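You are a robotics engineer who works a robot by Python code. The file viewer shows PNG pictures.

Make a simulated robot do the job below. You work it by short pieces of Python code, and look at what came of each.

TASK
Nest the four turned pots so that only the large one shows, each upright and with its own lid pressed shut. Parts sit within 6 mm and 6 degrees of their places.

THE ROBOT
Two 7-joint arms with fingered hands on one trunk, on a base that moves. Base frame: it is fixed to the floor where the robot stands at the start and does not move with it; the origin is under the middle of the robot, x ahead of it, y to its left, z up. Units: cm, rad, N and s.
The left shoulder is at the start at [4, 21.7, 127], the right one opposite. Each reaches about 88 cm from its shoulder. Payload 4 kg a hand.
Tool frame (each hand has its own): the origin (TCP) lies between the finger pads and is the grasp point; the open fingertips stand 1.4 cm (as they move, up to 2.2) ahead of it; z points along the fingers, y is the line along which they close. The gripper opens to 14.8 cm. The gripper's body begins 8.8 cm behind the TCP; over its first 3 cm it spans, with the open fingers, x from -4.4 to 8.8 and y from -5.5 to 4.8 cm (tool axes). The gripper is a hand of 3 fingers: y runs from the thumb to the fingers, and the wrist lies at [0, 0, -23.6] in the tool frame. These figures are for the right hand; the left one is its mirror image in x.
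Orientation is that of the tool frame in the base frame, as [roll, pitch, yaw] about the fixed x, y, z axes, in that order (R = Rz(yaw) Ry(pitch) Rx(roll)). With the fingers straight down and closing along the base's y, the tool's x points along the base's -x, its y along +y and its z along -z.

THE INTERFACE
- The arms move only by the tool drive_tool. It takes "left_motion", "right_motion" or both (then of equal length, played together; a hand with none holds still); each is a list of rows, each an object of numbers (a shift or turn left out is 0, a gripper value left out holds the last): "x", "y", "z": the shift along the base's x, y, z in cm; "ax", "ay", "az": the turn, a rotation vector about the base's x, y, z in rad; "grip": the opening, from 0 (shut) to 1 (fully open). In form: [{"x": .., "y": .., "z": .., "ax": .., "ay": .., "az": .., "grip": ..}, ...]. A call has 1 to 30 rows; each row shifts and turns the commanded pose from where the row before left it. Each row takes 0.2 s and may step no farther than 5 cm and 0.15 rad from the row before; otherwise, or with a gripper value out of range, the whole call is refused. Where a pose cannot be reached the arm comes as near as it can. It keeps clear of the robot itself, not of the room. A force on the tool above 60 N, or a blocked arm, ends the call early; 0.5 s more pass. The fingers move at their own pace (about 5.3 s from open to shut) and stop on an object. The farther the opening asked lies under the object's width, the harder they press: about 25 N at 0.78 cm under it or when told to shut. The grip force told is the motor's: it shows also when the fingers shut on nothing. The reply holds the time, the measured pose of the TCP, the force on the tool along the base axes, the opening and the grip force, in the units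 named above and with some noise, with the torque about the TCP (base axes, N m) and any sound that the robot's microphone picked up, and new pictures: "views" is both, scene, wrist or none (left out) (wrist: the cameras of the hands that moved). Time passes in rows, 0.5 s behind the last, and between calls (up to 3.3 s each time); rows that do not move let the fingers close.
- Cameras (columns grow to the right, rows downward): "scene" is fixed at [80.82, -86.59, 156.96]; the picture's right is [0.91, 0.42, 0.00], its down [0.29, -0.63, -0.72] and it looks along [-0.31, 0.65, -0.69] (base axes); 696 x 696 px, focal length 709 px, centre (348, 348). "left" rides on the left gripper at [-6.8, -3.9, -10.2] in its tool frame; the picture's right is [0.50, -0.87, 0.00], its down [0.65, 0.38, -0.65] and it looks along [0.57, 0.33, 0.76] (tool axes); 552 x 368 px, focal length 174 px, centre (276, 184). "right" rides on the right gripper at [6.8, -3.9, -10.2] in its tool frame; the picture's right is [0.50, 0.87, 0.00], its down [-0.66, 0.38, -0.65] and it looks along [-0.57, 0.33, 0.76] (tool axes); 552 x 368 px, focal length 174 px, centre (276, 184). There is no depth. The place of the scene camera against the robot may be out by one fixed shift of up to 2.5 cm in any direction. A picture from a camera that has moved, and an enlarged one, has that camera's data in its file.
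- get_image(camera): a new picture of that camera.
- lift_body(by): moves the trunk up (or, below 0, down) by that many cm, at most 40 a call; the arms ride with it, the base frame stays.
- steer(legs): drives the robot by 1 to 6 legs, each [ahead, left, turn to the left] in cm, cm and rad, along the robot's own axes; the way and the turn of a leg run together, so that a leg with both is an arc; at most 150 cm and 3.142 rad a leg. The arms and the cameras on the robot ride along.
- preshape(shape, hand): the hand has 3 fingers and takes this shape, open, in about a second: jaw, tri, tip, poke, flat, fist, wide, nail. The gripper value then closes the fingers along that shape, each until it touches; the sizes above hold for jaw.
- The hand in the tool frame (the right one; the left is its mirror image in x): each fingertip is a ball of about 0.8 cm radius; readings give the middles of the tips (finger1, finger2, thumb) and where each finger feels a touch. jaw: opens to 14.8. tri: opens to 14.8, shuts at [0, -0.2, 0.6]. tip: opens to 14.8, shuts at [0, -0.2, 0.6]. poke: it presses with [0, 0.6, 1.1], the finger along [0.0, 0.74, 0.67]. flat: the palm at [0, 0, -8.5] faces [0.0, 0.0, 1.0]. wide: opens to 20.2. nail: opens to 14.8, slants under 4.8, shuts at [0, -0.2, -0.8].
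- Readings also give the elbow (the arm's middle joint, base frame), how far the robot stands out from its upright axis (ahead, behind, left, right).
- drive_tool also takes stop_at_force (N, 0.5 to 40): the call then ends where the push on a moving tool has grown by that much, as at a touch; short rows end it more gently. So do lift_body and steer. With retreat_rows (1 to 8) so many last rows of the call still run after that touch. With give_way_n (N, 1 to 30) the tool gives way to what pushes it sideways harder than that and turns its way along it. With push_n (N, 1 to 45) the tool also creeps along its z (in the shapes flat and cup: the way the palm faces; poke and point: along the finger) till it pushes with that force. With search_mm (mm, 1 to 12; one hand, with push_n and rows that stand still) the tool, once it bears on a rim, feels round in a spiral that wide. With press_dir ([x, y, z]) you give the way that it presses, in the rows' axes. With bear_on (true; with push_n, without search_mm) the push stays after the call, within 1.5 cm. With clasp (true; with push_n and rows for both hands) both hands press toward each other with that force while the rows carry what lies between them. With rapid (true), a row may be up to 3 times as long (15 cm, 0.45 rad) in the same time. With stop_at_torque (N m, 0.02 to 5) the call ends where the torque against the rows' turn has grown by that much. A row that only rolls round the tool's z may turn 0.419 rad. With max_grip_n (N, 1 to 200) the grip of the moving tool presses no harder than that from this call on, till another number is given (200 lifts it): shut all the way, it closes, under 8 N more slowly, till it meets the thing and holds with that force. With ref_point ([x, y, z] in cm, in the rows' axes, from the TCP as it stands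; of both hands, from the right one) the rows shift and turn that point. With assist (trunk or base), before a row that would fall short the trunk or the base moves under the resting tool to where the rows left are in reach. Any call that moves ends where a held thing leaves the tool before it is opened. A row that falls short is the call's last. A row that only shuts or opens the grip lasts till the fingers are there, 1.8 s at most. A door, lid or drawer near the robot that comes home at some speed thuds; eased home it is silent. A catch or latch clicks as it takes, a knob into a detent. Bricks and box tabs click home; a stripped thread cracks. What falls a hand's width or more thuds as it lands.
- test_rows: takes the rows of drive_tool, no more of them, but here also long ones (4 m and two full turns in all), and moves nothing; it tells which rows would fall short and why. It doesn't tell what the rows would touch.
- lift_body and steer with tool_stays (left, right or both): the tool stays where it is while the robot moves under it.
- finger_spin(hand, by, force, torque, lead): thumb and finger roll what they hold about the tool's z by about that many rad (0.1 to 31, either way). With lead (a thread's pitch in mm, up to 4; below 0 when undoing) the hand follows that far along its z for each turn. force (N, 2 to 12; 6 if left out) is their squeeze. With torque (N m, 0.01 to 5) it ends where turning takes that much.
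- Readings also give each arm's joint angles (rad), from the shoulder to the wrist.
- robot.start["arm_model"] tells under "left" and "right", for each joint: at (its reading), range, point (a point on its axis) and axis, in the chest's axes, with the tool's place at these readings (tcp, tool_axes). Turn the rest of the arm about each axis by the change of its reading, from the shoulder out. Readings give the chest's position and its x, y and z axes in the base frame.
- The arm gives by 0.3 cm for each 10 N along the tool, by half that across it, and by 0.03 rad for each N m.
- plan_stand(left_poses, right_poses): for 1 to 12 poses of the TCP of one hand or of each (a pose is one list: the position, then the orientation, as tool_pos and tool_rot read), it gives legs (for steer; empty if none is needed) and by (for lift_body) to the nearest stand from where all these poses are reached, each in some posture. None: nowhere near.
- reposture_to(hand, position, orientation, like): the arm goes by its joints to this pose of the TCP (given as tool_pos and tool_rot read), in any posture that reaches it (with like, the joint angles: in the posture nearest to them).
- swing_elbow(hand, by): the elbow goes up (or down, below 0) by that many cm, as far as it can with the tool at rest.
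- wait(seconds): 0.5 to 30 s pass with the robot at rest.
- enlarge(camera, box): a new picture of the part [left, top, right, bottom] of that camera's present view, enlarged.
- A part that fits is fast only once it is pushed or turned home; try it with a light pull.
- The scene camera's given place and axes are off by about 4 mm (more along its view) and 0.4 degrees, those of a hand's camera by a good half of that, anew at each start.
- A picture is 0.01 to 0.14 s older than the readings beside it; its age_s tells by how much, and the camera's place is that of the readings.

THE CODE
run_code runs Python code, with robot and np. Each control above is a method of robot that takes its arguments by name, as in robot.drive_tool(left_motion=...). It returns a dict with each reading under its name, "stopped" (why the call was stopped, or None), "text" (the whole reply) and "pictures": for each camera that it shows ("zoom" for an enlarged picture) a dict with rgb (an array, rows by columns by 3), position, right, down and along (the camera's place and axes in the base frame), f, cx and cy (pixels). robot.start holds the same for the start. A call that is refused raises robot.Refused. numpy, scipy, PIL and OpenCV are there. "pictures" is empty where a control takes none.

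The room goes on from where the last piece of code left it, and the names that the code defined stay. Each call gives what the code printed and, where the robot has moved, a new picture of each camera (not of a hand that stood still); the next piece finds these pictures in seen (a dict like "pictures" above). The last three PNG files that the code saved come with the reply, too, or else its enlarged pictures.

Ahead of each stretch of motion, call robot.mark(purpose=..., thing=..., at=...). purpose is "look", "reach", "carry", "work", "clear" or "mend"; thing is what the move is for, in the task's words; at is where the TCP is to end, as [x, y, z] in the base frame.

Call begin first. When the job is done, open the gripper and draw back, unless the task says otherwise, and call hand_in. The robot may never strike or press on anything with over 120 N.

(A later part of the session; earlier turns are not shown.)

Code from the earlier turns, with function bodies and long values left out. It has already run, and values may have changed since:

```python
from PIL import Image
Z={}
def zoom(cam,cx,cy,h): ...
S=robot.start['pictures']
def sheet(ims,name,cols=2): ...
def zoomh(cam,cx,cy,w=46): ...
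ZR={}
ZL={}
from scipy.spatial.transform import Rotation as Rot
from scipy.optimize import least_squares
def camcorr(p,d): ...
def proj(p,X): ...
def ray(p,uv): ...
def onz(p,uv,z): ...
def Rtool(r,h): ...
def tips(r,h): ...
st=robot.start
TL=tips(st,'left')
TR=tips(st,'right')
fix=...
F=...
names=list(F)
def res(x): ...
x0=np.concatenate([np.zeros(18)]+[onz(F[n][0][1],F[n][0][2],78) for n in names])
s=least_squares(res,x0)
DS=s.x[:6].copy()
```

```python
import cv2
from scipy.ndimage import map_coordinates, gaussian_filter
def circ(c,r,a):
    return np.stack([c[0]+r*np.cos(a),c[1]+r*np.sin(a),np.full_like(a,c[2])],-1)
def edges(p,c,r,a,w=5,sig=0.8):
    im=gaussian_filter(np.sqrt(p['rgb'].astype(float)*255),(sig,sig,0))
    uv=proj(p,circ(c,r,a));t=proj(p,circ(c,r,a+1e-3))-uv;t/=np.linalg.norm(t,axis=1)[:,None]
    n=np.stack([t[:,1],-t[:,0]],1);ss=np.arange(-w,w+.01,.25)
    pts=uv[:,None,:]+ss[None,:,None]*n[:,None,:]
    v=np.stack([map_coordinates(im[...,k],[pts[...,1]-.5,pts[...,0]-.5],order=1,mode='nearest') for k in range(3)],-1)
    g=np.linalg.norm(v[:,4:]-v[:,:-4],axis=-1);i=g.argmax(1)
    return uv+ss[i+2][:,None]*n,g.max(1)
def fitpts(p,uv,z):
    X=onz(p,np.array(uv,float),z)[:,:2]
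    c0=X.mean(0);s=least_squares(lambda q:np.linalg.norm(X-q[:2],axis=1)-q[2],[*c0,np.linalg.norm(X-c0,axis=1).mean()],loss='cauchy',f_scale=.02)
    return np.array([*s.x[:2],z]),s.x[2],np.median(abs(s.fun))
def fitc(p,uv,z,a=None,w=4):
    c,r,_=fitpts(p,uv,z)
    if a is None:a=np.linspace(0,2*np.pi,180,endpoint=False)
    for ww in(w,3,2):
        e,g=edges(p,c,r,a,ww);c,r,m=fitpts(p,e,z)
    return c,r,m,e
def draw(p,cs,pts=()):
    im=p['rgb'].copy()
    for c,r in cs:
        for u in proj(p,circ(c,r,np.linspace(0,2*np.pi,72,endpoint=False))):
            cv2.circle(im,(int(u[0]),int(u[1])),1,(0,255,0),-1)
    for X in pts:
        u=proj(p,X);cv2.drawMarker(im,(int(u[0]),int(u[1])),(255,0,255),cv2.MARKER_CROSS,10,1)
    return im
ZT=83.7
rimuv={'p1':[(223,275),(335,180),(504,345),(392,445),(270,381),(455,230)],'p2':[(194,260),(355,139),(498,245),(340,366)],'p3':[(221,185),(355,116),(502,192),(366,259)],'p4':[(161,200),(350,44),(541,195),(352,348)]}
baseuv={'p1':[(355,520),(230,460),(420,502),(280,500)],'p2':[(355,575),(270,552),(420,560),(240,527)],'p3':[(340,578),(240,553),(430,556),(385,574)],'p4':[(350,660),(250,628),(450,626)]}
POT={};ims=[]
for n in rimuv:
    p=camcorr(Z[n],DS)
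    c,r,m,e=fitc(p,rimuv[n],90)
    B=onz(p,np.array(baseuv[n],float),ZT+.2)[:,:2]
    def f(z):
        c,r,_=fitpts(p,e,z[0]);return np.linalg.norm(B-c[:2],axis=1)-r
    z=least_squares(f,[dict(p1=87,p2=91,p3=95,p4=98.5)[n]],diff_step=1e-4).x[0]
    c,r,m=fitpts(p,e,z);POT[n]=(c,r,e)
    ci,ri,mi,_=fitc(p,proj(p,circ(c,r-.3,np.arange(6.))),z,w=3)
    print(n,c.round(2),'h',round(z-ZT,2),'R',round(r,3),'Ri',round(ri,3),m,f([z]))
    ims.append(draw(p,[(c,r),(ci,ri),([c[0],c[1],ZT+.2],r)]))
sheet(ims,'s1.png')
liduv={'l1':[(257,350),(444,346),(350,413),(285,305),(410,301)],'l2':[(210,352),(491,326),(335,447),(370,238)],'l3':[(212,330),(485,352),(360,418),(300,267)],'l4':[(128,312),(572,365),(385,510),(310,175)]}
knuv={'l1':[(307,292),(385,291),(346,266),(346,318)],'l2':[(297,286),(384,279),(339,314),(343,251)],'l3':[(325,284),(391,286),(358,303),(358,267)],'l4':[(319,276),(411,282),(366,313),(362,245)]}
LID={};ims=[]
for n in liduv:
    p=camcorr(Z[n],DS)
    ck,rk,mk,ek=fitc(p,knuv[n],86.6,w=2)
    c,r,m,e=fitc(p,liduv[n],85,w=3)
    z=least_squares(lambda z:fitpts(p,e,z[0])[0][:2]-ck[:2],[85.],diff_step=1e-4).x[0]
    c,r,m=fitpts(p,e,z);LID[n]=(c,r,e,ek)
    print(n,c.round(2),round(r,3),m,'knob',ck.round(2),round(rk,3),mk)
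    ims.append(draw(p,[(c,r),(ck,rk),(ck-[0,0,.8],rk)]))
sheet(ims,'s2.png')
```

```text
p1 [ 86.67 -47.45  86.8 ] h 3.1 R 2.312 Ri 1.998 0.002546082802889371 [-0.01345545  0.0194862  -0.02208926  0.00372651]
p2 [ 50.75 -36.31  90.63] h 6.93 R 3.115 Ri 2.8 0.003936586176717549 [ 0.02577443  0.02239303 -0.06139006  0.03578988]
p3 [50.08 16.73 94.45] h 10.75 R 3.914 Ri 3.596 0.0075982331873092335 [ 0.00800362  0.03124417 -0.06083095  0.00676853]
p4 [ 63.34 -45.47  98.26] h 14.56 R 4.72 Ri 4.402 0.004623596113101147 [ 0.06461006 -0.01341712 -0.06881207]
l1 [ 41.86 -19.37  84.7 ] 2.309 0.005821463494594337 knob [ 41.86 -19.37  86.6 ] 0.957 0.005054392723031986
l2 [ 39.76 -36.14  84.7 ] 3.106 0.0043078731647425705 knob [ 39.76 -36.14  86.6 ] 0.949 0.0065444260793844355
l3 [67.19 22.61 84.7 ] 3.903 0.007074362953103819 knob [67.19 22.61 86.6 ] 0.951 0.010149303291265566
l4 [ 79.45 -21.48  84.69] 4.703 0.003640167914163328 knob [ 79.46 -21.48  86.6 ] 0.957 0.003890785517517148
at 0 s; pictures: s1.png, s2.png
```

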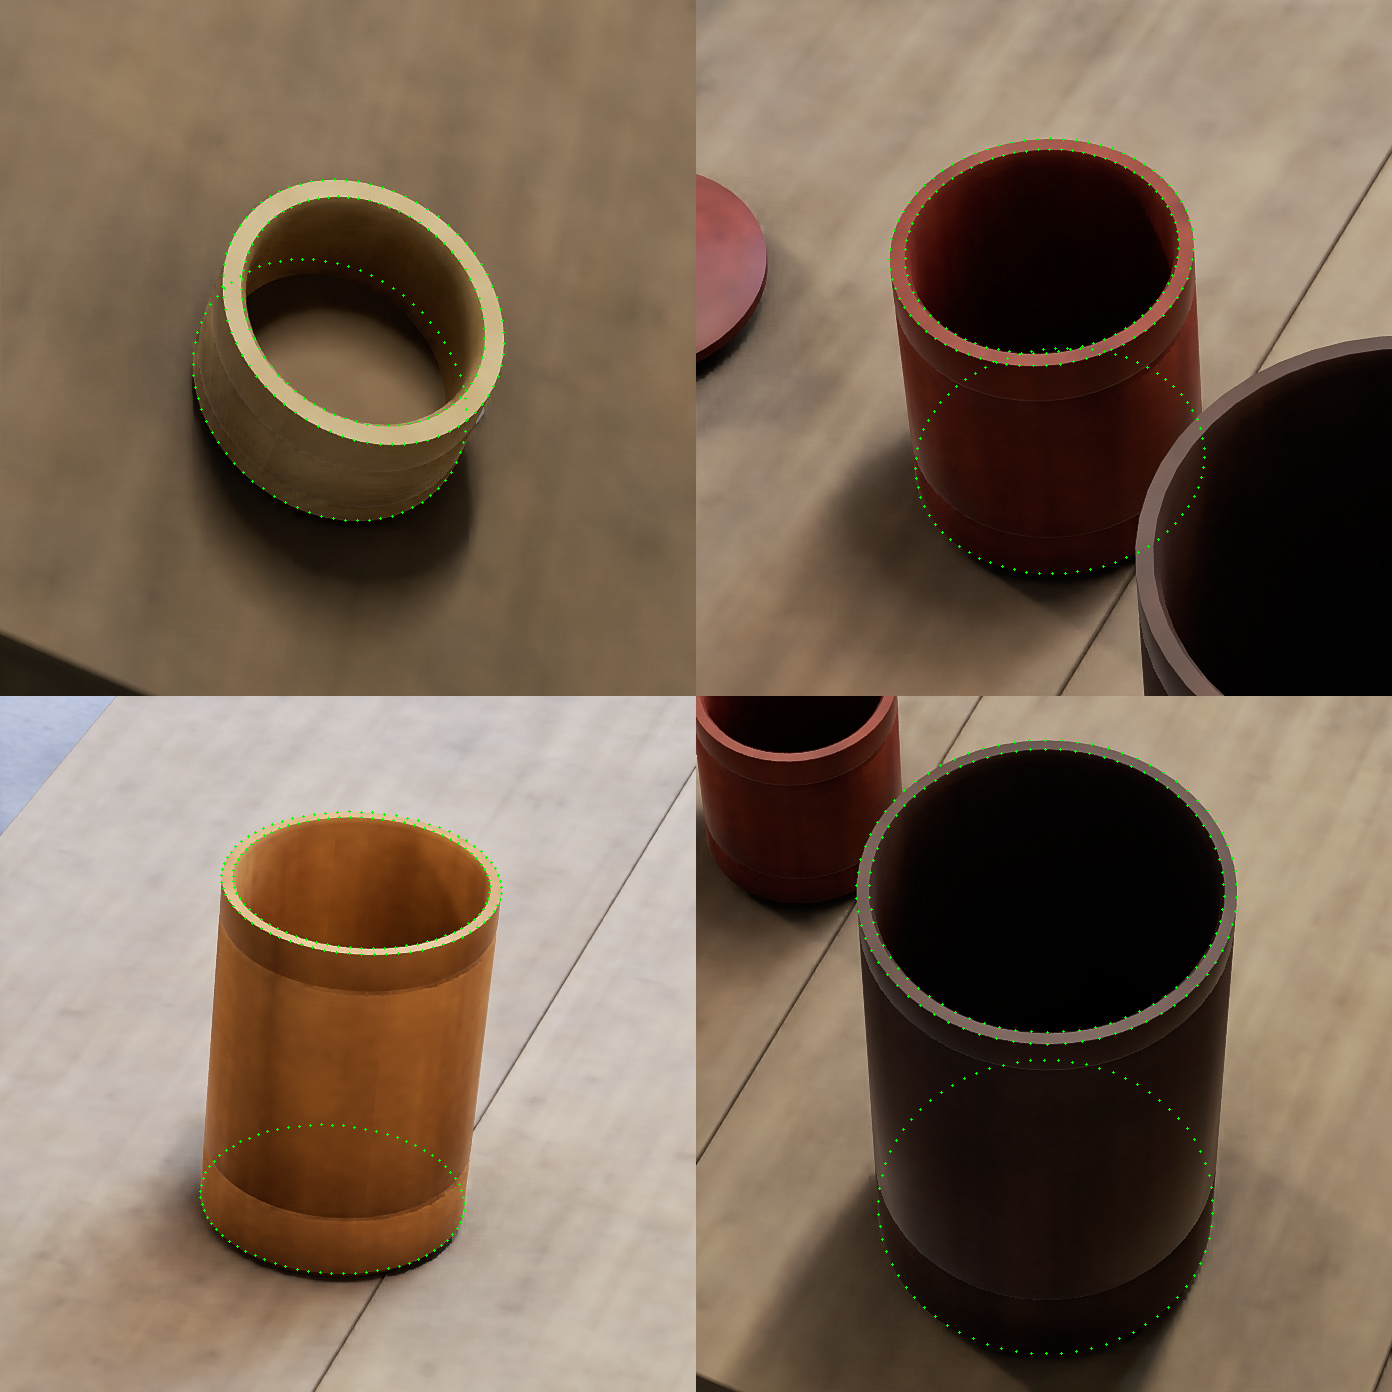

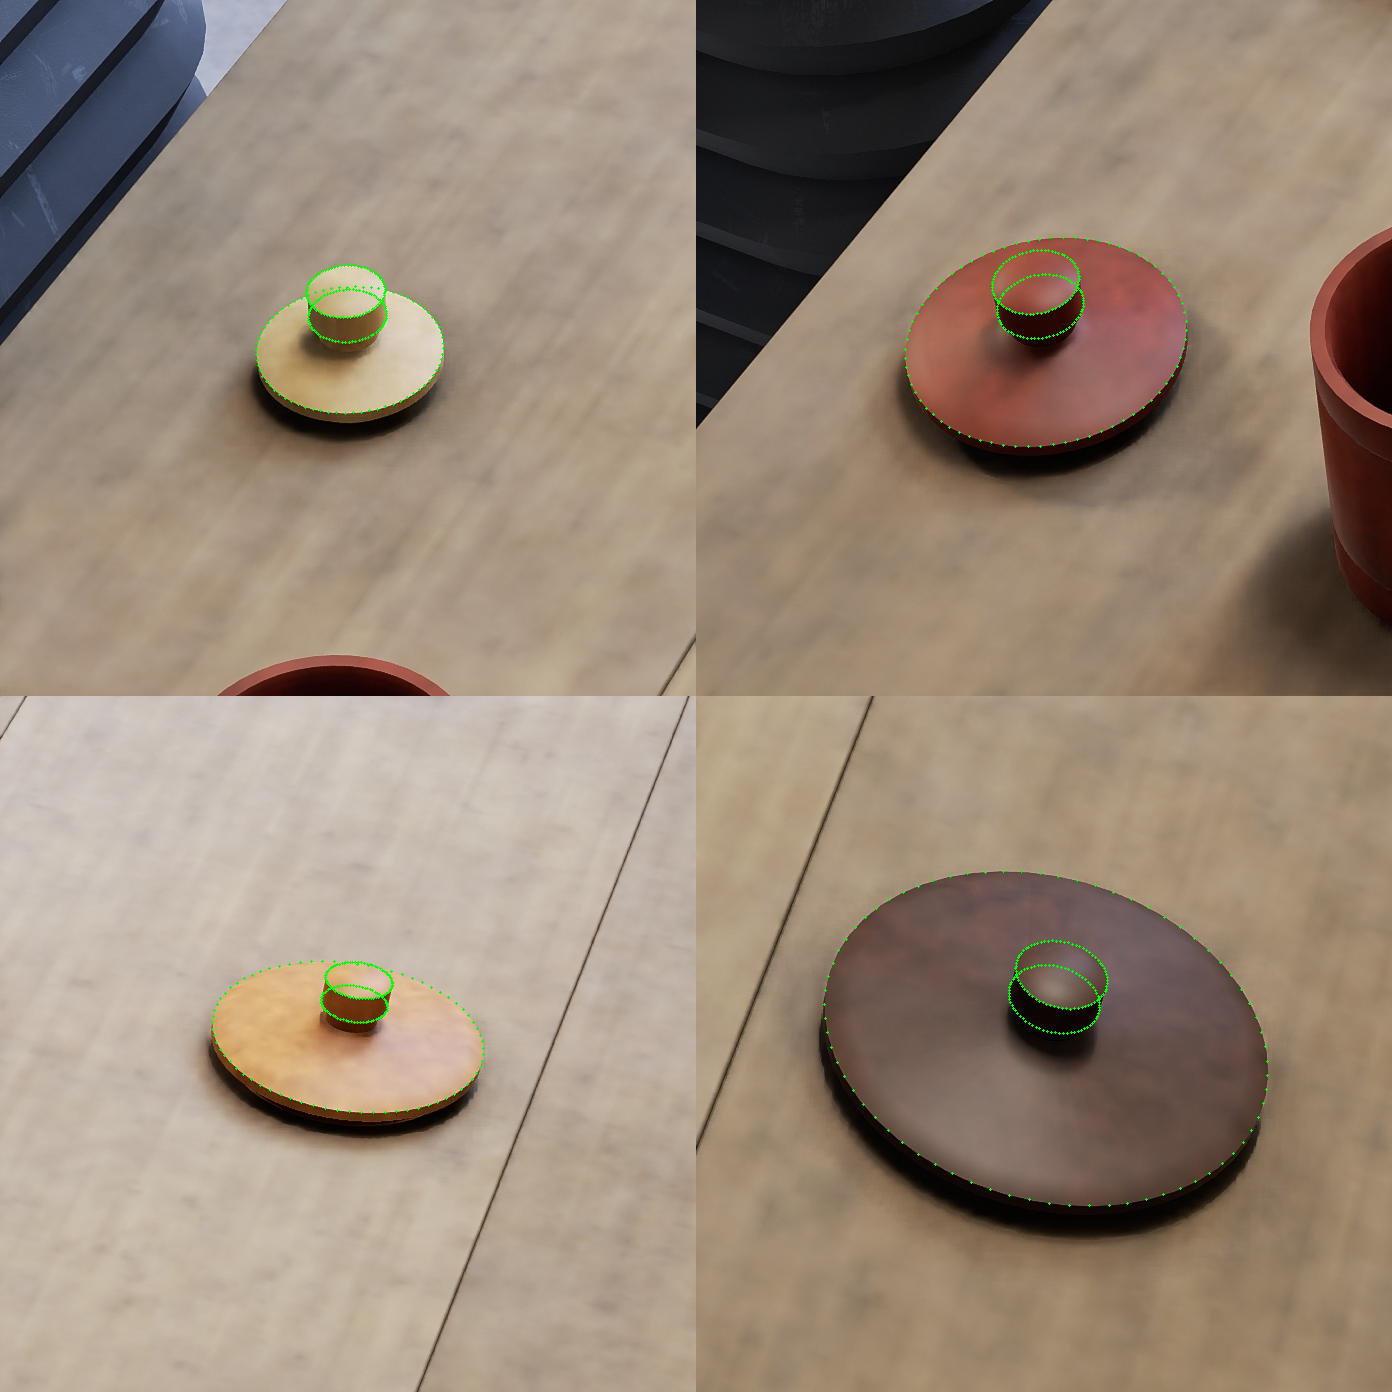

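```python
def pose(x,y,z,yaw=np.pi): return [x,y,z,np.pi,0,yaw]
W=dict(l1=(41.86,-19.37,86.8),p1=(86.67,-47.45,89.2),p2=(50.75,-36.31,93),l2=(39.76,-36.14,86.8),p3=(50.08,16.73,97),p3h=(50.08,16.73,107),l3=(67.19,22.61,86.8),p4=(63.34,-45.47,100),p4h=(63.34,-45.47,114),l4=(79.46,-21.48,86.8))
def ps(r=(),l=()):
    kw={}
    if r: kw['right_poses']=[pose(*W[k]) for k in r]
    if l: kw['left_poses']=[pose(*W[k]) for k in l]
    try:
        o=robot.plan_stand(**kw);print(r,l,o['text'] if o else o)
    except Exception as e: print(r,l,'ERR',e)
ps(['p1']);ps(['l1','p1']);ps(['l1','p1','p2','l2']);ps(['l4']);ps(['l4','p4']);ps(['p2','p3','p3h']);ps(['p3','p4','p4h']);ps(['p3','p4','p4h','l3']);ps(list(W));ps(['l1','p1','p2','l2','p3','p4','p4h','l4'])
ps(['p2','l2','p3','p4','p4h','l4'],['l3','p3'])
ps(['p2','l2','p3','p4','p4h','l4','l3'])
Z['col']=zoom('scene',160,160,160);Z['col2']=zoom('scene',160,480,160)
ZL['col']=zoomh('left',320,200,160);ZR['col']=zoomh('right',430,80,120)
sheet([Z['col']['rgb'],Z['col2']['rgb'],ZL['col']['rgb'],ZR['col']['rgb']],'s1.png')
```

```text
['p1'] () legs: [[45.0, -82.5, 0.0], [0.0, 0.0, 1.047]]
by: 0.0
['l1', 'p1'] () legs: [[15.0, -22.5, 0.0], [0.0, 0.0, 0.524]]
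by: -30.0
['l1', 'p1', 'p2', 'l2'] () legs: [[15.0, -67.5, 0.0], [0.0, 0.0, 1.571]]
by: -10.0
['l4'] () legs: [[15.0, 0.0, 0.0], [0.0, 0.0, 0.524]]
by: -30.0
['l4', 'p4'] () legs: [[15.0, -7.5, 0.0], [0.0, 0.0, 0.524]]
by: -30.0
['p2', 'p3', 'p3h'] () legs: [[0.0, 7.5, 0.0], [0.0, 0.0, 0.524]]
by: -10.0
['p3', 'p4', 'p4h'] () legs: [[7.5, 0.0, 0.0], [0.0, 0.0, 0.262]]
by: 0.0
['p3', 'p4', 'p4h', 'l3'] () legs: [[7.5, 0.0, 0.0], [0.0, 0.0, 1.047]]
by: 0.0
['l1', 'p1', 'p2', 'l2', 'p3', 'p3h', 'l3', 'p4', 'p4h', 'l4'] () legs: None
by: None
['l1', 'p1', 'p2', 'l2', 'p3', 'p4', 'p4h', 'l4'] () legs: None
by: None
['p2', 'l2', 'p3', 'p4', 'p4h', 'l4'] ['l3', 'p3'] legs: None
by: None
['p2', 'l2', 'p3', 'p4', 'p4h', 'l4', 'l3'] () legs: [[7.5, 0.0, 0.0], [0.0, 0.0, 1.047]]
by: 0.0
at 0 s; pictures: scene, s1.png
```

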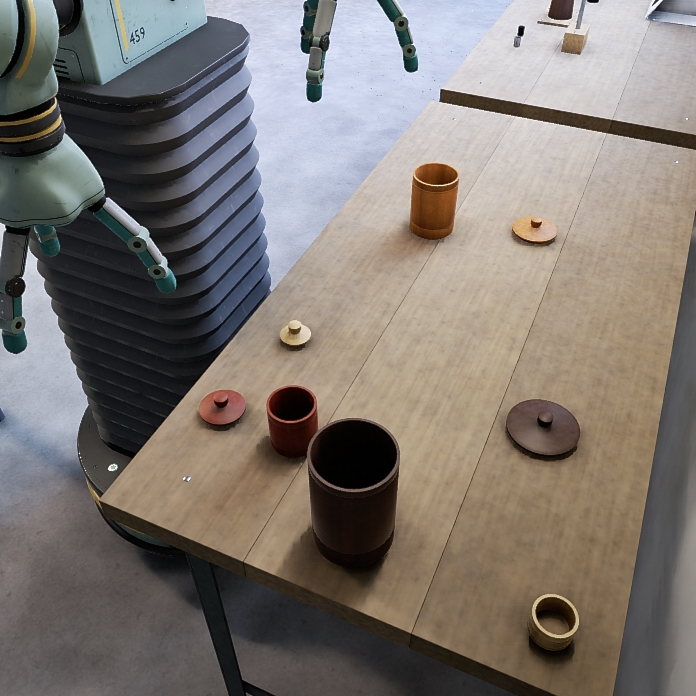

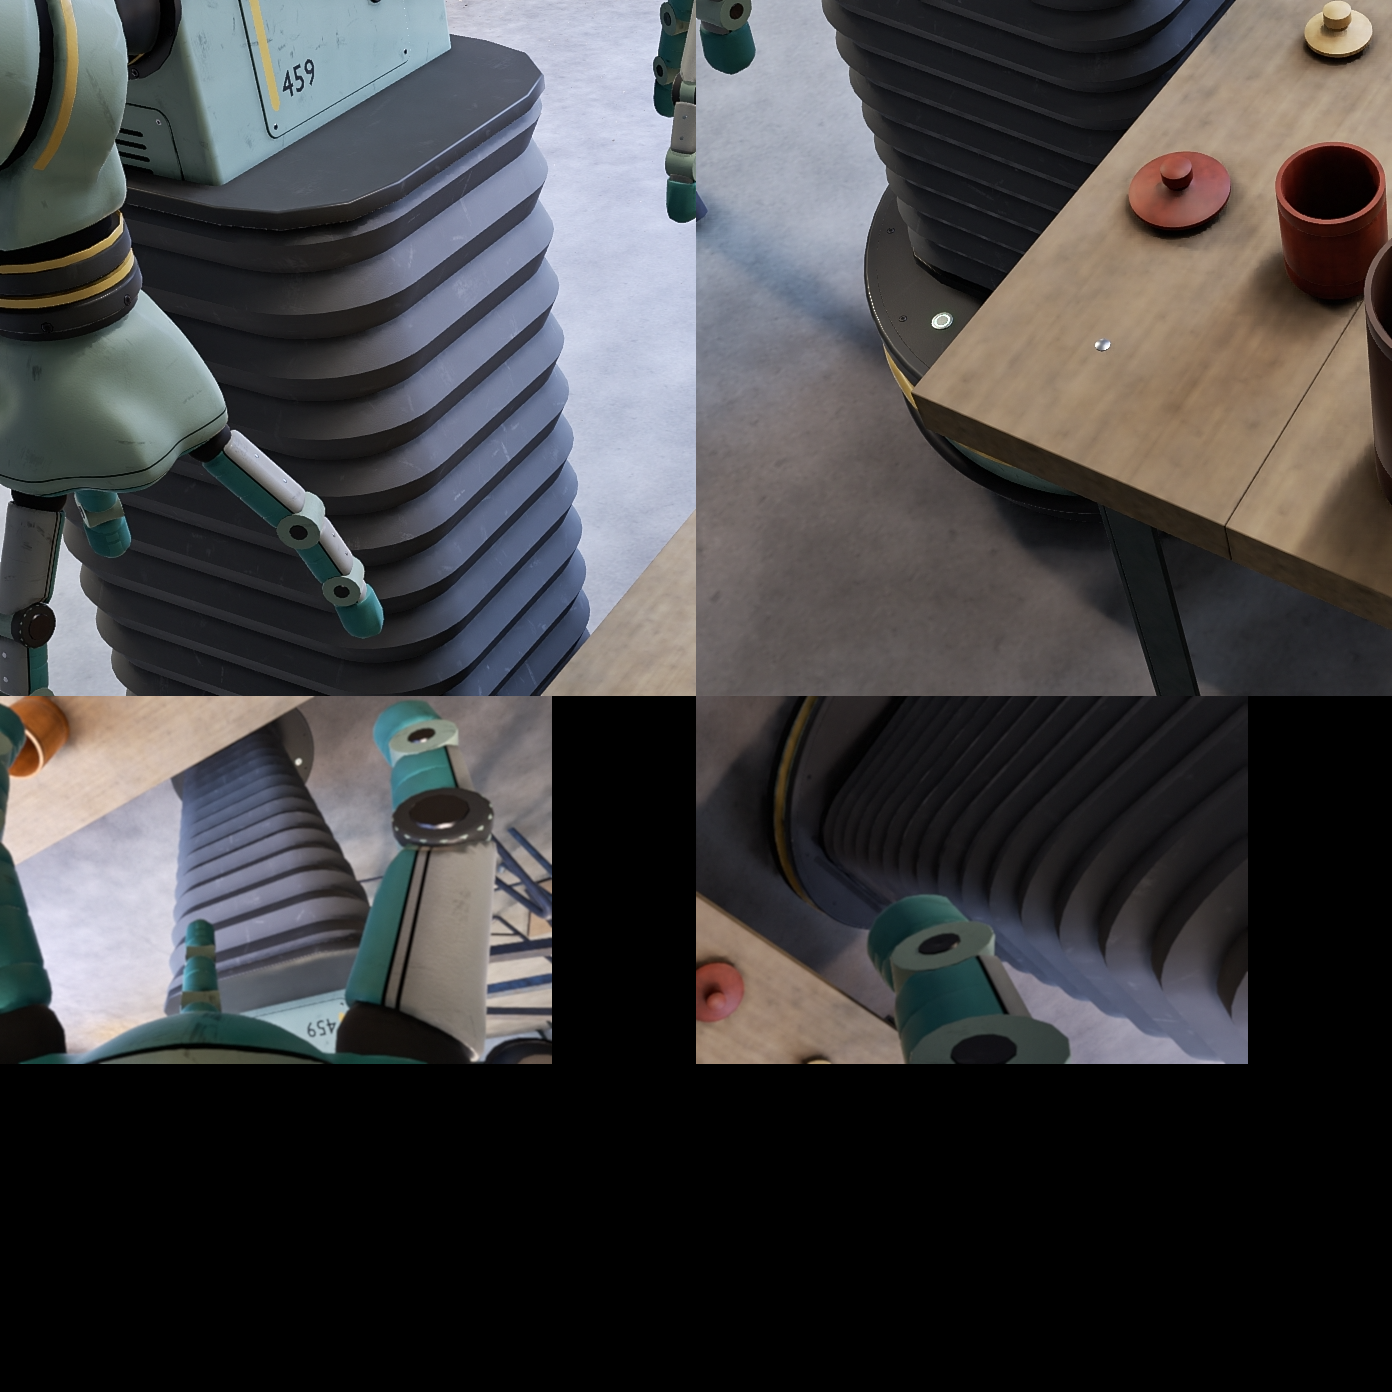

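```python
DR=s.x[6:12].copy();DL=s.x[12:18].copy()
pc=camcorr(Z['col'],DS)
for z in (105,108,111):
    print(z,onz(pc,np.array([(130,186),(211,206),(278,214),(346,207),(402,187),(522,107),(543,78),(527,53),(480,37),(217,184),(451,48)],float),z)[:,:2].round(1).tolist())
def tang(p,uvs):
    for uv in uvs:
        d=ray(p,np.array(uv,float))[:2];d/=np.linalg.norm(d);n=np.array([-d[1],d[0]]);k=n@(p['position'][:2]-[-.49,-.26])
        print('  normal ang',np.degrees(np.arctan2(*(n*np.sign(k))[::-1])).round(0),'dist',abs(k).round(1))
tang(pc,[(559,290),(578,483),(590,610),(80,575),(111,660)])
tang(camcorr(ZL['col'],DL),[(173,220),(177,150),(331,135),(366,205)])
tang(camcorr(ZR['col'],DR),[(455,330),(400,295)])
ps_=camcorr(S['scene'],DS)
print(onz(ps_,np.array([(100,500),(270,293),(433,101),(690,150),(617,690),(680,290)],float),ZT).round(1))
am=st['arm_model']
def fk(h,q):
    m=am[h];R=np.eye(3);t=np.zeros(3);pts=[];axs=[]
    for i in range(7):
        p=np.array(m['point'][i]);a=np.array(m['axis'][i]);a=a/np.linalg.norm(a)
        pts.append(R@p+t);axs.append(R@a)
        th=q[i]-m['at'][i];K=np.array([[0,-a[2],a[1]],[a[2],0,-a[0]],[-a[1],a[0],0]]);Ri=np.eye(3)+np.sin(th)*K+(1-np.cos(th))*K@K
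        t=t+R@(p-Ri@p);R=R@Ri
    return R@np.array(m['tcp'])+t,R@np.array(m['tool_axes']).T,np.array(pts),np.array(axs)
for e in (.035,.3,.5,.7,1,1.5,2,2.3,2.5):
    q=np.array(am['right']['at']);q[3]=e;P=fk('right',q)[2];print(e,np.linalg.norm(P[5]-P[1]).round(1))
for e in (0,.5,1,1.5,2,2.5,2.86):
    q=np.array(am['right']['at']);q[5]=e;A=fk('right',q)[3];print(e,np.degrees(np.arccos(A[4]@A[6])).round(1))
```

```text
105 [[-12.6, 0.0], [-4.5, -0.2], [1.1, 0.8], [5.1, 3.9], [6.9, 8.7], [6.9, 26.6], [5.1, 33.1], [0.6, 37.8], [-5.6, 39.6], [-6.7, 3.2], [-6.4, 36.0]]
108 [[-7.0, -5.1], [0.6, -5.3], [5.9, -4.4], [9.6, -1.4], [11.3, 3.1], [11.4, 19.9], [9.7, 26.0], [5.4, 30.5], [-0.4, 32.1], [-1.4, -2.1], [-1.2, 28.8]]
111 [[-1.5, -10.2], [5.7, -10.4], [10.6, -9.5], [14.1, -6.7], [15.7, -2.5], [15.8, 13.2], [14.2, 19.0], [10.2, 23.1], [4.8, 24.7], [3.8, -7.4], [4.0, 21.6]]
  normal ang 33.0 dist 22.4
  normal ang 33.0 dist 22.4
  normal ang 33.0 dist 22.4
  normal ang -126.0 dist 20.5
  normal ang -126.0 dist 20.6
  normal ang 54.0 dist 21.3
  normal ang 53.0 dist 21.8
  normal ang -84.0 dist 16.9
  normal ang -84.0 dist 16.4
  normal ang 10.0 dist 20.6
  normal ang 11.0 dist 19.9
[[ 33.9 -54.4  83.7]
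 [ 33.  -11.5  83.7]
 [ 32.5  65.6  83.7]
 [ 89.   65.9  83.7]
 [ 94.1 -50.7  83.7]
 [ 92.5  16.8  83.7]]
0.035 64.4
0.3 64.5
0.5 63.8
0.7 62.5
1 59.5
1.5 51.5
2 40.5
2.3 32.7
2.5 27.3
0 0.0
0.5 24.7
1 49.1
1.5 72.4
2 93.6
2.5 110.5
2.86 118.0
at 0 s; pictures: none, as the robot has not moved
```

```python
from scipy.interpolate import PchipInterpolator
R0=np.diag([-1.,1,-1])
def Rpsi(d): return Rot.from_euler('z',d,degrees=True).as_matrix()@R0
cur=st
def show(r,h='right'):
    print('t',r.get('t'),'stopped',r['stopped'])
    for k in r:
        if k.startswith(h+'_') or k not in('text','pictures','t','stopped','arm_model','chest axes','stands out') and not k.startswith(('left_','right_')): print('  ',k,r[k])
def path(wps,psi=None,grip=None,n=None,h='right',v=3.6,r=None,smooth=3.0,gfrom=0):
    r=r or cur
    P=np.array([r[h+'_tool_pos']]+[list(w) for w in wps],float)
    L=np.r_[0,np.cumsum(np.linalg.norm(np.diff(P,axis=0),axis=1)+1e-6)]
    u=np.linspace(0,L[-1],400);Q=np.stack([np.interp(u,L,P[:,k]) for k in range(3)],1)
    if len(P)>2 and smooth:
        sg=smooth/(L[-1]/399);E=np.r_[2*Q[0]-Q[:0:-1],Q,2*Q[-1]-Q[-2::-1]];Q=gaussian_filter(E,(sg,0))[399:799]
    u=np.r_[0,np.cumsum(np.linalg.norm(np.diff(Q,axis=0),axis=1)+1e-9)]
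    rv=np.zeros(3) if psi is None else Rot.from_matrix(Rpsi(psi)@Rtool(r,h).T).as_rotvec()
    if n is None: n=int(min(30,max(3,np.ceil(max(u[-1]/v,np.linalg.norm(rv)/.11)+3))))
    w=np.minimum(1,np.minimum(np.arange(n)+.6,n-np.arange(n)-.4)/3.2);f=np.r_[0,np.cumsum(w)]/w.sum()
    X=np.stack([np.interp(f*u[-1],u,Q[:,k]) for k in range(3)],1);X[0]=P[0];X[-1]=P[-1]
    rows=[]
    for i in range(n):
        d=X[i+1]-X[i];a=rv*(f[i+1]-f[i])
        row=dict(x=float(d[0]),y=float(d[1]),z=float(d[2]),ax=float(a[0]),ay=float(a[1]),az=float(a[2]))
        if grip is not None and i>=gfrom: row['grip']=grip/14.8
        rows.append(row)
    return rows
rr=path([(39,-34,101),(41.86,-19.37,91.5)],psi=-30,grip=4.0,n=17)
ll=path([(41,16,121)],h='left',n=10)+[dict(x=0.)]*7
print(robot.test_rows(right_motion=rr,left_motion=ll)['text'])
```

```text
right hand would fall short: row 14, 15, 16 (row 14: joint 1, 7 at its end (1 is at the shoulder); short by 1.8 cm and 0.035 rad; another posture of the arm reaches the last pose; with assist the robot looks for a place from which the rows are in reach)
left fingertips at the last pose, as now bent (base frame): [[47.9, 20.3, 120.5], [33.7, 20.3, 120.5], [40.8, 8.0, 120.5]]
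right fingertips at the last pose, as now bent (base frame): [[37.5, -12.2, 91.1], [49.9, -19.3, 91.1], [37.6, -26.4, 91.1]]
at 0 s; pictures: scene
```

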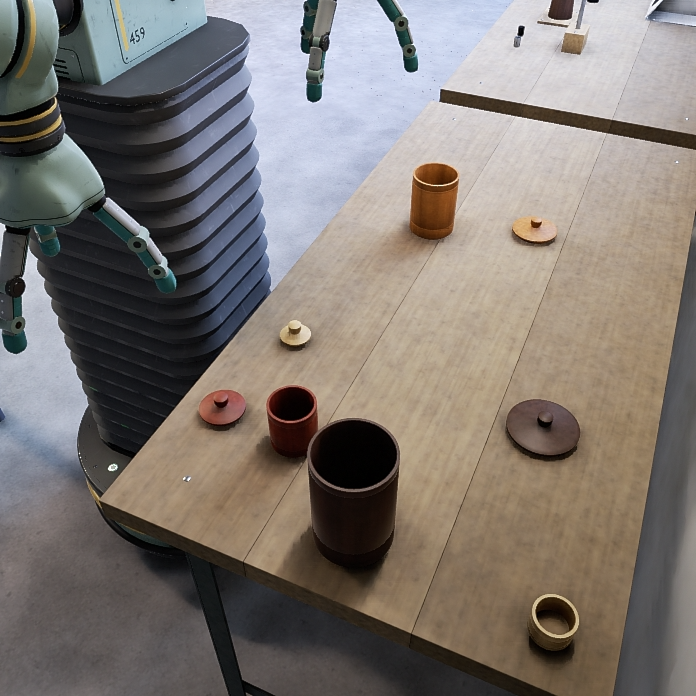

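```python
for psi in (0,20,40,60,85):
    rr=path([(39,-34,101),(41.86,-19.37,91.5)],psi=psi,grip=4.0,n=17)+[dict(z=-4.5)]
    print(psi,robot.test_rows(right_motion=rr,left_motion=ll+[dict(x=0.)])['text'].split('\n')[0])
rg=np.array(am['right']['range'])
def ik(X,psi,base,q0,ez=None):
    Rb=Rot.from_euler('z',base[2],degrees=True).as_matrix();o=np.array([base[0],base[1],base[3]])+Rb@[1,0,0]
    Xc=Rb.T@(np.array(X)-o);Rc=Rb.T@Rpsi(psi)
    def f(q):
        t,R,P,A=fk('right',q)
        return np.r_[t-Xc,30*Rot.from_matrix(R@Rc.T).as_rotvec(),.05*(q-q0),0 if ez is None else .05*(P[3][2]-ez)]
    s_=least_squares(f,np.clip(q0,rg[:,0]+1e-3,rg[:,1]-1e-3),bounds=(rg[:,0],rg[:,1]))
    return s_.x,np.linalg.norm(s_.fun[:6]),Rb@fk('right',s_.x)[2][3]+o
def sim(X0,X1,p0,p1,base,q):
    for t in np.linspace(0,1,9)[1:]:
        q,e,el=ik(np.array(X0)*(1-t)+np.array(X1)*t,p0*(1-t)+p1*t,base,q)
    print(X1,p1,q.round(2),round(e,2),el.round(0));return q
q=np.array(st['right_joint angles'])
q=sim(st['right_tool_pos'],W['l1'],0,40,(-.5,-.3,0,127),q)
A=(8.5,-27,60,127);B=(6,-2,60,127)
q=sim((46,0,95),W['p1'],100,20,A,q)
q=sim(np.array(W['p1'])+[-2.5,25,10],W['p2'],20,20,B,q)
for a,b,p0,p1 in [('p2','l2',20,20),('l2','p3h',20,85),('p3h','p3',85,85),('p3','l3',85,85),('l3','p4h',85,30),('p4h','l4',30,50)]:
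    q=sim(W[a],W[b],p0,p1,B,q)
```

```text
0 right hand would fall short: row 15, 16, 17, 18 (row 15: joint 1, 2 at its end (1 is at the shoulder); short by 1.6 cm and 0.0 rad; another posture of the arm reaches the last pose; with assist the robot looks for a place from which the rows are in reach)
20 right hand would fall short: row 15, 16, 17, 18 (row 15: joint 1, 2 at its end (1 is at the shoulder); short by 1.6 cm and 0.017 rad; another posture of the arm reaches the last pose; with assist the robot looks for a place from which the rows are in reach)
40 right hand would fall short: row 15, 16, 17, 18 (row 15: joint 1, 2 at its end (1 is at the shoulder); short by 1.5 cm and 0.035 rad; another posture of the arm reaches the last pose; with assist the robot looks for a place from which the rows are in reach)
60 right hand would fall short: row 15, 16, 17, 18 (row 15: joint 1, 2 at its end (1 is at the shoulder); short by 1.5 cm and 0.035 rad; another posture of the arm reaches the last pose; with assist the robot looks for a place from which the rows are in reach)
85 right hand would fall short: row 15, 16, 17, 18 (row 15: joint 1, 2 at its end (1 is at the shoulder); short by 1.5 cm and 0.052 rad; another posture of the arm reaches the last pose; with assist the robot looks for a place from which the rows are in reach)
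(41.86, -19.37, 86.8) 40 [-1.15  2.57  0.46  2.11 -1.89  0.65  2.11] 6.75 [ 34. -40. 138.]
(86.67, -47.45, 89.2) 20 [-0.16  1.58 -0.59  0.89 -1.37  1.21  1.1 ] 0.0 [ 62. -50. 126.]
(50.75, -36.31, 93) 20 [ 0.52  2.24 -2.15  2.1  -0.93  0.07  1.24] 0.0 [ 47. -34. 144.]
(39.76, -36.14, 86.8) 20 [ 0.41  1.83 -2.57  2.23 -0.83 -0.77  1.57] 0.0 [ 55. -31. 133.]
(50.08, 16.73, 107) 85 [-0.59  2.55  0.21  2.23  2.24 -0.8  -0.95] 0.0 [ 53.  -2. 151.]
(50.08, 16.73, 97) 85 [-0.89  2.57  0.21  2.21  1.77 -0.6  -0.66] 0.0 [ 56.   4. 145.]
(67.19, 22.61, 86.8) 85 [-1.15  2.57  0.09  1.57  2.54 -0.5  -1.72] 4.01 [ 58.   7. 137.]
(63.34, -45.47, 114) 30 [ 0.64  2.49 -1.72  1.43  2.86 -1.27 -2.07] 0.0 [ 40. -35. 149.]
(79.46, -21.48, 86.8) 50 [ 0.46  1.67 -1.34  1.19  2.35 -0.96 -1.82] 0.0 [ 59. -27. 128.]
at 0 s; pictures: scene
```

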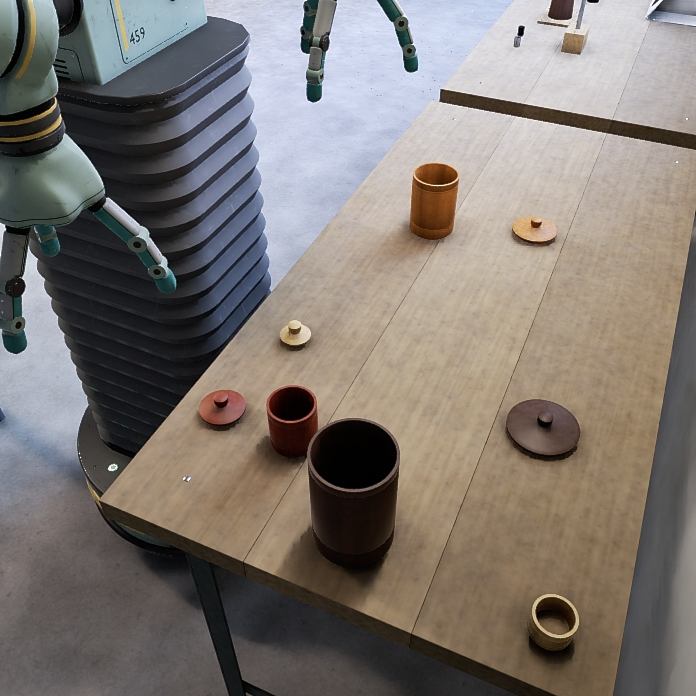

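```python
import time
# table of wrist places over the first four joints, with margins
m=am['right'];Pn=np.array(m['point']);An=np.array(m['axis']);An/=np.linalg.norm(An,axis=1)[:,None];at=np.array(m['at'])
rng=np.random.default_rng(0);N=3000000
Q=rng.uniform(rg[:4,0],rg[:4,1],(N,4))
Wp=np.tile(Pn[5],(N,1));A5=np.tile(An[4],(N,1));El=np.tile(Pn[3],(N,1))
for i in (3,2,1,0):
    Rr=Rot.from_rotvec((Q[:,i]-at[i])[:,None]*An[i]);Wp=Rr.apply(Wp-Pn[i])+Pn[i];A5=Rr.apply(A5);El=Rr.apply(El-Pn[i])+Pn[i]
bend=np.arccos(-A5[:,2])
mar=np.minimum(Q-rg[:4,0],rg[:4,1]-Q).min(1)
mar=np.minimum.reduce([mar,bend-.1,np.radians(112)-bend,abs(Q[:,1]-np.pi/2)+.05,Q[:,3]-.5])
from scipy.spatial import cKDTree
ok=mar>0;I1=np.where(ok&(Q[:,1]>np.pi/2))[0];I2=np.where(ok&(Q[:,1]<np.pi/2)&(El[:,1]<-15))[0]
T1=cKDTree(Wp[I1]);T2=cKDTree(Wp[I2])
def best(X,base,br=1):
    Rb=Rot.from_euler('z',base[2],degrees=True).as_matrix();o=np.array([base[0],base[1],base[3]])+Rb@[1,0,0]
    Xc=Rb.T@(np.array(X)+[0,0,23.9]-o)
    T,I=(T1,I1) if br==1 else (T2,I2)
    j=I[T.query_ball_point(Xc,1.8)]
    if len(j)==0:return -1,None
    j=j[mar[j].argmax()];return round(float(mar[j]),2),np.r_[Q[j],bend[j]].round(2)
for zt in (127,120,115,110,105):
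    print('trunk',zt,'l1',[(hd,best(W['l1'],(-.5,-.3,hd,zt))[0]) for hd in(0,10,20,30)],'II',best(W['l1'],(-.5,-.3,0,zt),2)[0])
    print('   p1',[(b,best(W['p1'],(*b,zt))[0],best(W['p1'],(*b,zt),2)[0]) for b in[(8.5,-27,60),(8.5,-20,60),(10,-20,68),(11.5,-15,75)]])
    for b in [(6,0,60),(6,5,60),(8,5,70),(6,0,45),(7,-3,35)]:
        print('   ',b,{k:(best(W[k],(*b,zt))[0],best(W[k],(*b,zt),2)[0]) for k in W if k not in('l1','p1')})
```

```text
trunk 127 l1 [(0, -1), (10, -1), (20, 0.04), (30, 0.16)] II 0.59
   p1 [((8.5, -27, 60), 0.3, 0.53), ((8.5, -20, 60), 0.24, 0.36), ((10, -20, 68), 0.43, 0.43), ((11.5, -15, 75), 0.29, 0.25)]
    (6, 0, 60) {'p2': (0.48, 0.49), 'l2': (0.22, 0.26), 'p3': (0.22, 0.3), 'p3h': (0.28, 0.28), 'l3': (-1, 0.66), 'p4': (0.49, 0.44), 'p4h': (0.39, 0.47), 'l4': (0.35, 0.6)}
    (6, 5, 60) {'p2': (0.44, 0.41), 'l2': (0.14, 0.14), 'p3': (0.16, 0.19), 'p3h': (0.17, 0.16), 'l3': (-1, 0.53), 'p4': (0.35, 0.3), 'p4h': (0.34, 0.35), 'l4': (0.34, 0.55)}
    (8, 5, 70) {'p2': (0.1, 0.1), 'l2': (0.35, 0.33), 'p3': (0.02, 0.02), 'p3h': (0.0, 0.01), 'l3': (0.17, 0.43), 'p4': (0.28, 0.18), 'p4h': (0.23, -1), 'l4': (0.42, 0.43)}
    (6, 0, 45) {'p2': (0.4, 0.44), 'l2': (0.27, 0.27), 'p3': (0.03, 0.52), 'p3h': (0.11, 0.5), 'l3': (-1, 0.7), 'p4': (0.5, 0.73), 'p4h': (0.39, 0.67), 'l4': (0.01, 0.64)}
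    (7, -3, 35) {'p2': (0.35, 0.34), 'l2': (0.16, 0.17), 'p3': (-1, 0.62), 'p3h': (-1, 0.65), 'l3': (-1, 0.35), 'p4': (0.5, 0.74), 'p4h': (0.52, 0.66), 'l4': (-1, 0.61)}
trunk 120 l1 [(0, -1), (10, 0.05), (20, 0.21), (30, 0.14)] II 0.48
   p1 [((8.5, -27, 60), 0.46, 0.57), ((8.5, -20, 60), 0.37, 0.47), ((10, -20, 68), 0.5, 0.46), ((11.5, -15, 75), 0.39, 0.2)]
    (6, 0, 60) {'p2': (0.48, 0.48), 'l2': (0.29, 0.27), 'p3': (0.24, 0.28), 'p3h': (0.34, 0.33), 'l3': (0.08, 0.59), 'p4': (0.46, 0.47), 'p4h': (0.29, 0.34), 'l4': (0.5, 0.66)}
    (6, 5, 60) {'p2': (0.49, 0.46), 'l2': (0.25, 0.25), 'p3': (0.16, 0.17), 'p3h': (0.23, 0.23), 'l3': (0.16, 0.48), 'p4': (0.33, 0.33), 'p4h': (0.29, 0.15), 'l4': (0.49, 0.64)}
    (8, 5, 70) {'p2': (0.16, 0.19), 'l2': (0.33, 0.28), 'p3': (0.0, -1), 'p3h': (0.08, 0.08), 'l3': (0.47, 0.48), 'p4': (0.25, 0.1), 'p4h': (0.17, -1), 'l4': (0.52, 0.52)}
    (6, 0, 45) {'p2': (0.27, 0.4), 'l2': (0.17, 0.18), 'p3': (0.09, 0.47), 'p3h': (0.14, 0.5), 'l3': (-1, 0.67), 'p4': (0.44, 0.76), 'p4h': (0.32, 0.5), 'l4': (0.35, 0.6)}
    (7, -3, 35) {'p2': (0.3, 0.29), 'l2': (0.05, 0.04), 'p3': (-1, 0.65), 'p3h': (-1, 0.6), 'l3': (-1, 0.5), 'p4': (0.52, 0.82), 'p4h': (0.44, 0.61), 'l4': (0.05, 0.59)}
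trunk 115 l1 [(0, 0.03), (10, 0.21), (20, 0.2), (30, 0.11)] II 0.44
   p1 [((8.5, -27, 60), 0.52, 0.64), ((8.5, -20, 60), 0.47, 0.47), ((10, -20, 68), 0.51, 0.47), ((11.5, -15, 75), 0.42, 0.22)]
    (6, 0, 60) {'p2': (0.44, 0.46), 'l2': (0.24, 0.26), 'p3': (0.3, 0.31), 'p3h': (0.38, 0.34), 'l3': (0.19, 0.56), 'p4': (0.43, 0.48), 'p4h': (0.24, 0.27), 'l4': (0.52, 0.74)}
    (6, 5, 60) {'p2': (0.46, 0.51), 'l2': (0.29, 0.32), 'p3': (0.17, 0.17), 'p3h': (0.29, 0.27), 'l3': (0.28, 0.45), 'p4': (0.34, 0.33), 'p4h': (0.27, -1), 'l4': (0.51, 0.67)}
    (8, 5, 70) {'p2': (0.18, 0.23), 'l2': (0.29, 0.24), 'p3': (0.02, 0.03), 'p3h': (0.17, 0.15), 'l3': (0.51, 0.46), 'p4': (0.26, -1), 'p4h': (0.11, -1), 'l4': (0.52, 0.53)}
    (6, 0, 45) {'p2': (0.19, 0.39), 'l2': (0.14, 0.14), 'p3': (0.15, 0.5), 'p3h': (0.17, 0.48), 'l3': (-1, 0.53), 'p4': (0.4, 0.67), 'p4h': (0.27, 0.41), 'l4': (0.5, 0.65)}
    (7, -3, 35) {'p2': (0.3, 0.3), 'l2': (-1, -1), 'p3': (-1, 0.63), 'p3h': (-1, 0.53), 'l3': (-1, 0.53), 'p4': (0.44, 0.76), 'p4h': (0.35, 0.52), 'l4': (0.17, 0.61)}
trunk 110 l1 [(0, 0.05), (10, 0.23), (20, 0.18), (30, 0.09)] II 0.47
   p1 [((8.5, -27, 60), 0.52, 0.65), ((8.5, -20, 60), 0.43, 0.47), ((10, -20, 68), 0.52, 0.5), ((11.5, -15, 75), 0.4, 0.24)]
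    (6, 0, 60) {'p2': (0.36, 0.47), 'l2': (0.23, 0.25), 'p3': (0.34, 0.33), 'p3h': (0.33, 0.35), 'l3': (0.25, 0.54), 'p4': (0.35, 0.38), 'p4h': (0.2, 0.15), 'l4': (0.52, 0.74)}
    (6, 5, 60) {'p2': (0.37, 0.54), 'l2': (0.32, 0.35), 'p3': (0.23, 0.23), 'p3h': (0.4, 0.27), 'l3': (0.37, 0.47), 'p4': (0.32, 0.23), 'p4h': (0.21, -1), 'l4': (0.52, 0.72)}
    (8, 5, 70) {'p2': (0.12, 0.23), 'l2': (0.25, 0.21), 'p3': (0.08, 0.08), 'p3h': (0.26, 0.13), 'l3': (0.43, 0.5), 'p4': (0.17, -1), 'p4h': (0.06, -1), 'l4': (0.51, 0.56)}
    (6, 0, 45) {'p2': (0.18, 0.41), 'l2': (0.13, 0.12), 'p3': (0.14, 0.5), 'p3h': (0.15, 0.4), 'l3': (-1, 0.6), 'p4': (0.37, 0.59), 'p4h': (0.22, 0.33), 'l4': (0.51, 0.69)}
    (7, -3, 35) {'p2': (0.32, 0.31), 'l2': (-1, -1), 'p3': (-1, 0.6), 'p3h': (-1, 0.51), 'l3': (-1, 0.56), 'p4': (0.45, 0.68), 'p4h': (0.29, 0.38), 'l4': (0.28, 0.6)}
trunk 105 l1 [(0, 0.1), (10, 0.27), (20, 0.21), (30, 0.11)] II 0.46
   p1 [((8.5, -27, 60), 0.52, 0.5), ((8.5, -20, 60), 0.46, 0.45), ((10, -20, 68), 0.47, 0.47), ((11.5, -15, 75), 0.32, 0.2)]
    (6, 0, 60) {'p2': (0.33, 0.51), 'l2': (0.22, 0.25), 'p3': (0.38, 0.34), 'p3h': (0.28, 0.28), 'l3': (0.28, 0.45), 'p4': (0.29, 0.34), 'p4h': (0.18, -1), 'l4': (0.52, 0.76)}
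    (6, 5, 60) {'p2': (0.27, 0.49), 'l2': (0.28, 0.37), 'p3': (0.29, 0.27), 'p3h': (0.34, 0.19), 'l3': (0.44, 0.45), 'p4': (0.3, 0.11), 'p4h': (-1, -1), 'l4': (0.52, 0.66)}
    (8, 5, 70) {'p2': (0.08, 0.23), 'l2': (0.27, 0.14), 'p3': (0.17, 0.15), 'p3h': (0.32, 0.05), 'l3': (0.52, 0.42), 'p4': (0.16, -1), 'p4h': (-1, -1), 'l4': (0.48, 0.59)}
    (6, 0, 45) {'p2': (0.17, 0.46), 'l2': (0.12, 0.14), 'p3': (0.17, 0.48), 'p3h': (0.14, 0.43), 'l3': (-1, 0.36), 'p4': (0.33, 0.5), 'p4h': (0.18, 0.2), 'l4': (0.52, 0.63)}
    (7, -3, 35) {'p2': (0.36, 0.37), 'l2': (-1, -1), 'p3': (-1, 0.53), 'p3h': (-1, 0.48), 'l3': (-1, 0.53), 'p4': (0.34, 0.6), 'p4h': (0.14, 0.29), 'l4': (0.38, 0.53)}
at 0 s; pictures: none, as the robot has not moved
```

```python
for wps in ([(37,-47,95)],[(37,-49,92)],[(40,-46,97)],[(34,-48,93)],[(42,-48,104),(42,-40,96)]):
    rr=path(wps+[(41.86,-19.37,91.5)],psi=30,grip=4.0,n=18)+[dict(z=-4.5)]
    print(wps,robot.test_rows(right_motion=rr,left_motion=ll+[dict(x=0.)]*2)['text'].split('\n')[0])
q0=np.array(st['right_joint angles'])
q1,e,el=ik((41.86,-19.37,99),30,(-.5,-.3,0,127),np.array([1.4,.8,-1.5,2,-1.8,1.5,2.]));print(q1.round(2),e,el)
for t in np.linspace(0,1,9):
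    x,R,P,_=fk('right',q0+(q1-q0)*t);print((x+st['chest position']).round(1),R[:,2].round(2),(P[3]+st['chest position']).round(0))
```

```text
[(37, -47, 95)] right hand would fall short: row 16, 17, 18, 19 (row 16: joint 1, 2 at its end (1 is at the shoulder); short by 2.1 cm and 0.017 rad; another posture of the arm reaches the last pose; with assist the robot looks for a place from which the rows are in reach)
[(37, -49, 92)] right hand would fall short: row 16, 17, 18, 19 (row 16: joint 1, 2 at its end (1 is at the shoulder); short by 2.4 cm and 0.017 rad; another posture of the arm reaches the last pose; with assist the robot looks for a place from which the rows are in reach)
[(40, -46, 97)] right hand would fall short: row 16, 17, 18, 19 (row 16: joint 1, 2 at its end (1 is at the shoulder); short by 2.0 cm and 0.017 rad; another posture of the arm reaches the last pose; with assist the robot looks for a place from which the rows are in reach)
[(34, -48, 93)] right hand would fall short: row 16, 17, 18, 19 (row 16: joint 1, 2 at its end (1 is at the shoulder); short by 2.1 cm and 0.017 rad; another posture of the arm reaches the last pose; with assist the robot looks for a place from which the rows are in reach)
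[(42, -48, 104), (42, -40, 96)] right hand would fall short: row 16, 17, 18, 19 (row 16: joint 1, 2 at its end (1 is at the shoulder); short by 2.1 cm and 0.017 rad; another posture of the arm reaches the last pose; with assist the robot looks for a place from which the rows are in reach)
[ 1.6   0.78 -1.78  2.09 -2.15  1.67  1.86] 4.9005217948428256e-05 [ 32.17430079 -45.09985373 127.55110083]
[ 35.8 -49.1 114.6] [ 0.01 -0.   -1.  ] [  9. -57. 138.]
[ 34.1 -49.3 109.9] [ 0.01  0.09 -1.  ] [  7. -58. 133.]
[ 34.  -46.8 105.2] [ 0.01  0.19 -0.98] [  7. -58. 128.]
[ 35.2 -42.1 101.3] [-0.01  0.27 -0.96] [  9. -58. 123.]
[ 36.9 -36.2  98.8] [-0.04  0.32 -0.95] [ 13. -57. 120.]
[ 38.6 -30.   97.7] [-0.07  0.32 -0.95] [ 18. -55. 119.]
[ 39.9 -24.6  97.5] [-0.08  0.26 -0.96] [ 23. -52. 120.]
[ 40.8 -20.9  98. ] [-0.06  0.16 -0.99] [ 28. -49. 123.]
[ 41.9 -19.5  98.9] [-0.  0. -1.] [ 32. -45. 127.]
at 0 s; pictures: scene
```

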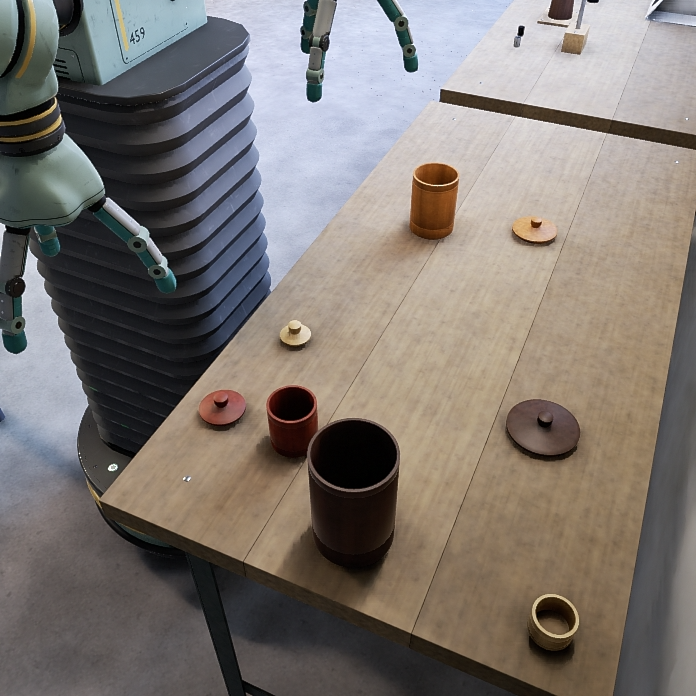

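```python
robot.mark(purpose='clear',thing='left hand, away from over the small lid',at=[41,16,121])
ll=path([(41,16,121)],h='left',n=10)
cur=robot.drive_tool(left_motion=ll,right_motion=[dict(grip=4/14.8)]+[dict(x=0.)]*9)
print(cur['stopped'],cur['left_tool_pos'],cur['right_grip_width'])
robot.mark(purpose='reach',thing='lid of the small pot',at=[41.86,-19.37,99])
cur=robot.reposture_to(hand='right',position=[41.86,-19.37,99],orientation=Rot.from_matrix(Rpsi(30)).as_euler('xyz').tolist(),like=q1.tolist())
print(cur['text'])
```

```text
None [40.76, 16.17, 120.97] 3.91
t: 8.3
left_tool_pos: [40.94, 16.31, 120.92]
left_tool_rot: [3.141, -0.002, -3.138]
left_wrist_force: [0.2, 0.4, 0.0]
left_wrist_torque: [-0.02, -0.02, 0.02]
left_grip_width: 14.79
left_gripper_force: 0.1
left_shape: jaw
left_fingertips: [[-7.09, 4.15, 0.69], [7.1, 4.15, 0.61], [-0.03, -8.23, 0.58]]
left_joint angles: [1.977, 0.681, -1.504, 1.988, -1.892, 2.147, -0.96]
left_elbow: [31.63, 42.34, 139.18]
right_tool_pos: [41.91, -19.36, 99.16]
right_tool_rot: [3.14, -0.002, -2.617]
right_wrist_force: [0.9, 0.8, 0.1]
right_wrist_torque: [0.01, 0.0, -0.01]
right_grip_width: 3.91
right_gripper_force: 0.0
right_shape: jaw
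right_fingertips: [[2.38, 1.37, 0.61], [-2.41, 1.37, 0.54], [0.03, -2.78, 0.63]]
right_joint angles: [1.593, 0.782, -1.745, 2.112, -2.164, 1.714, 1.857]
right_elbow: [32.05, -45.39, 126.85]
trunk travel left (down, up): [-43.9, 6.6]
robot x, y, heading: [-0.49, -0.26, 0.002]
stands out: [50.4, 27.6, 48.7, 52.2]
chest position: [0.57, -0.02, 126.99]
chest axes: [[1.0, 0.0, -0.0044], [0.0, 1.0, 0.0001], [0.0044, -0.0001, 1.0]]
at 8 s; pictures: scene, right, left
```

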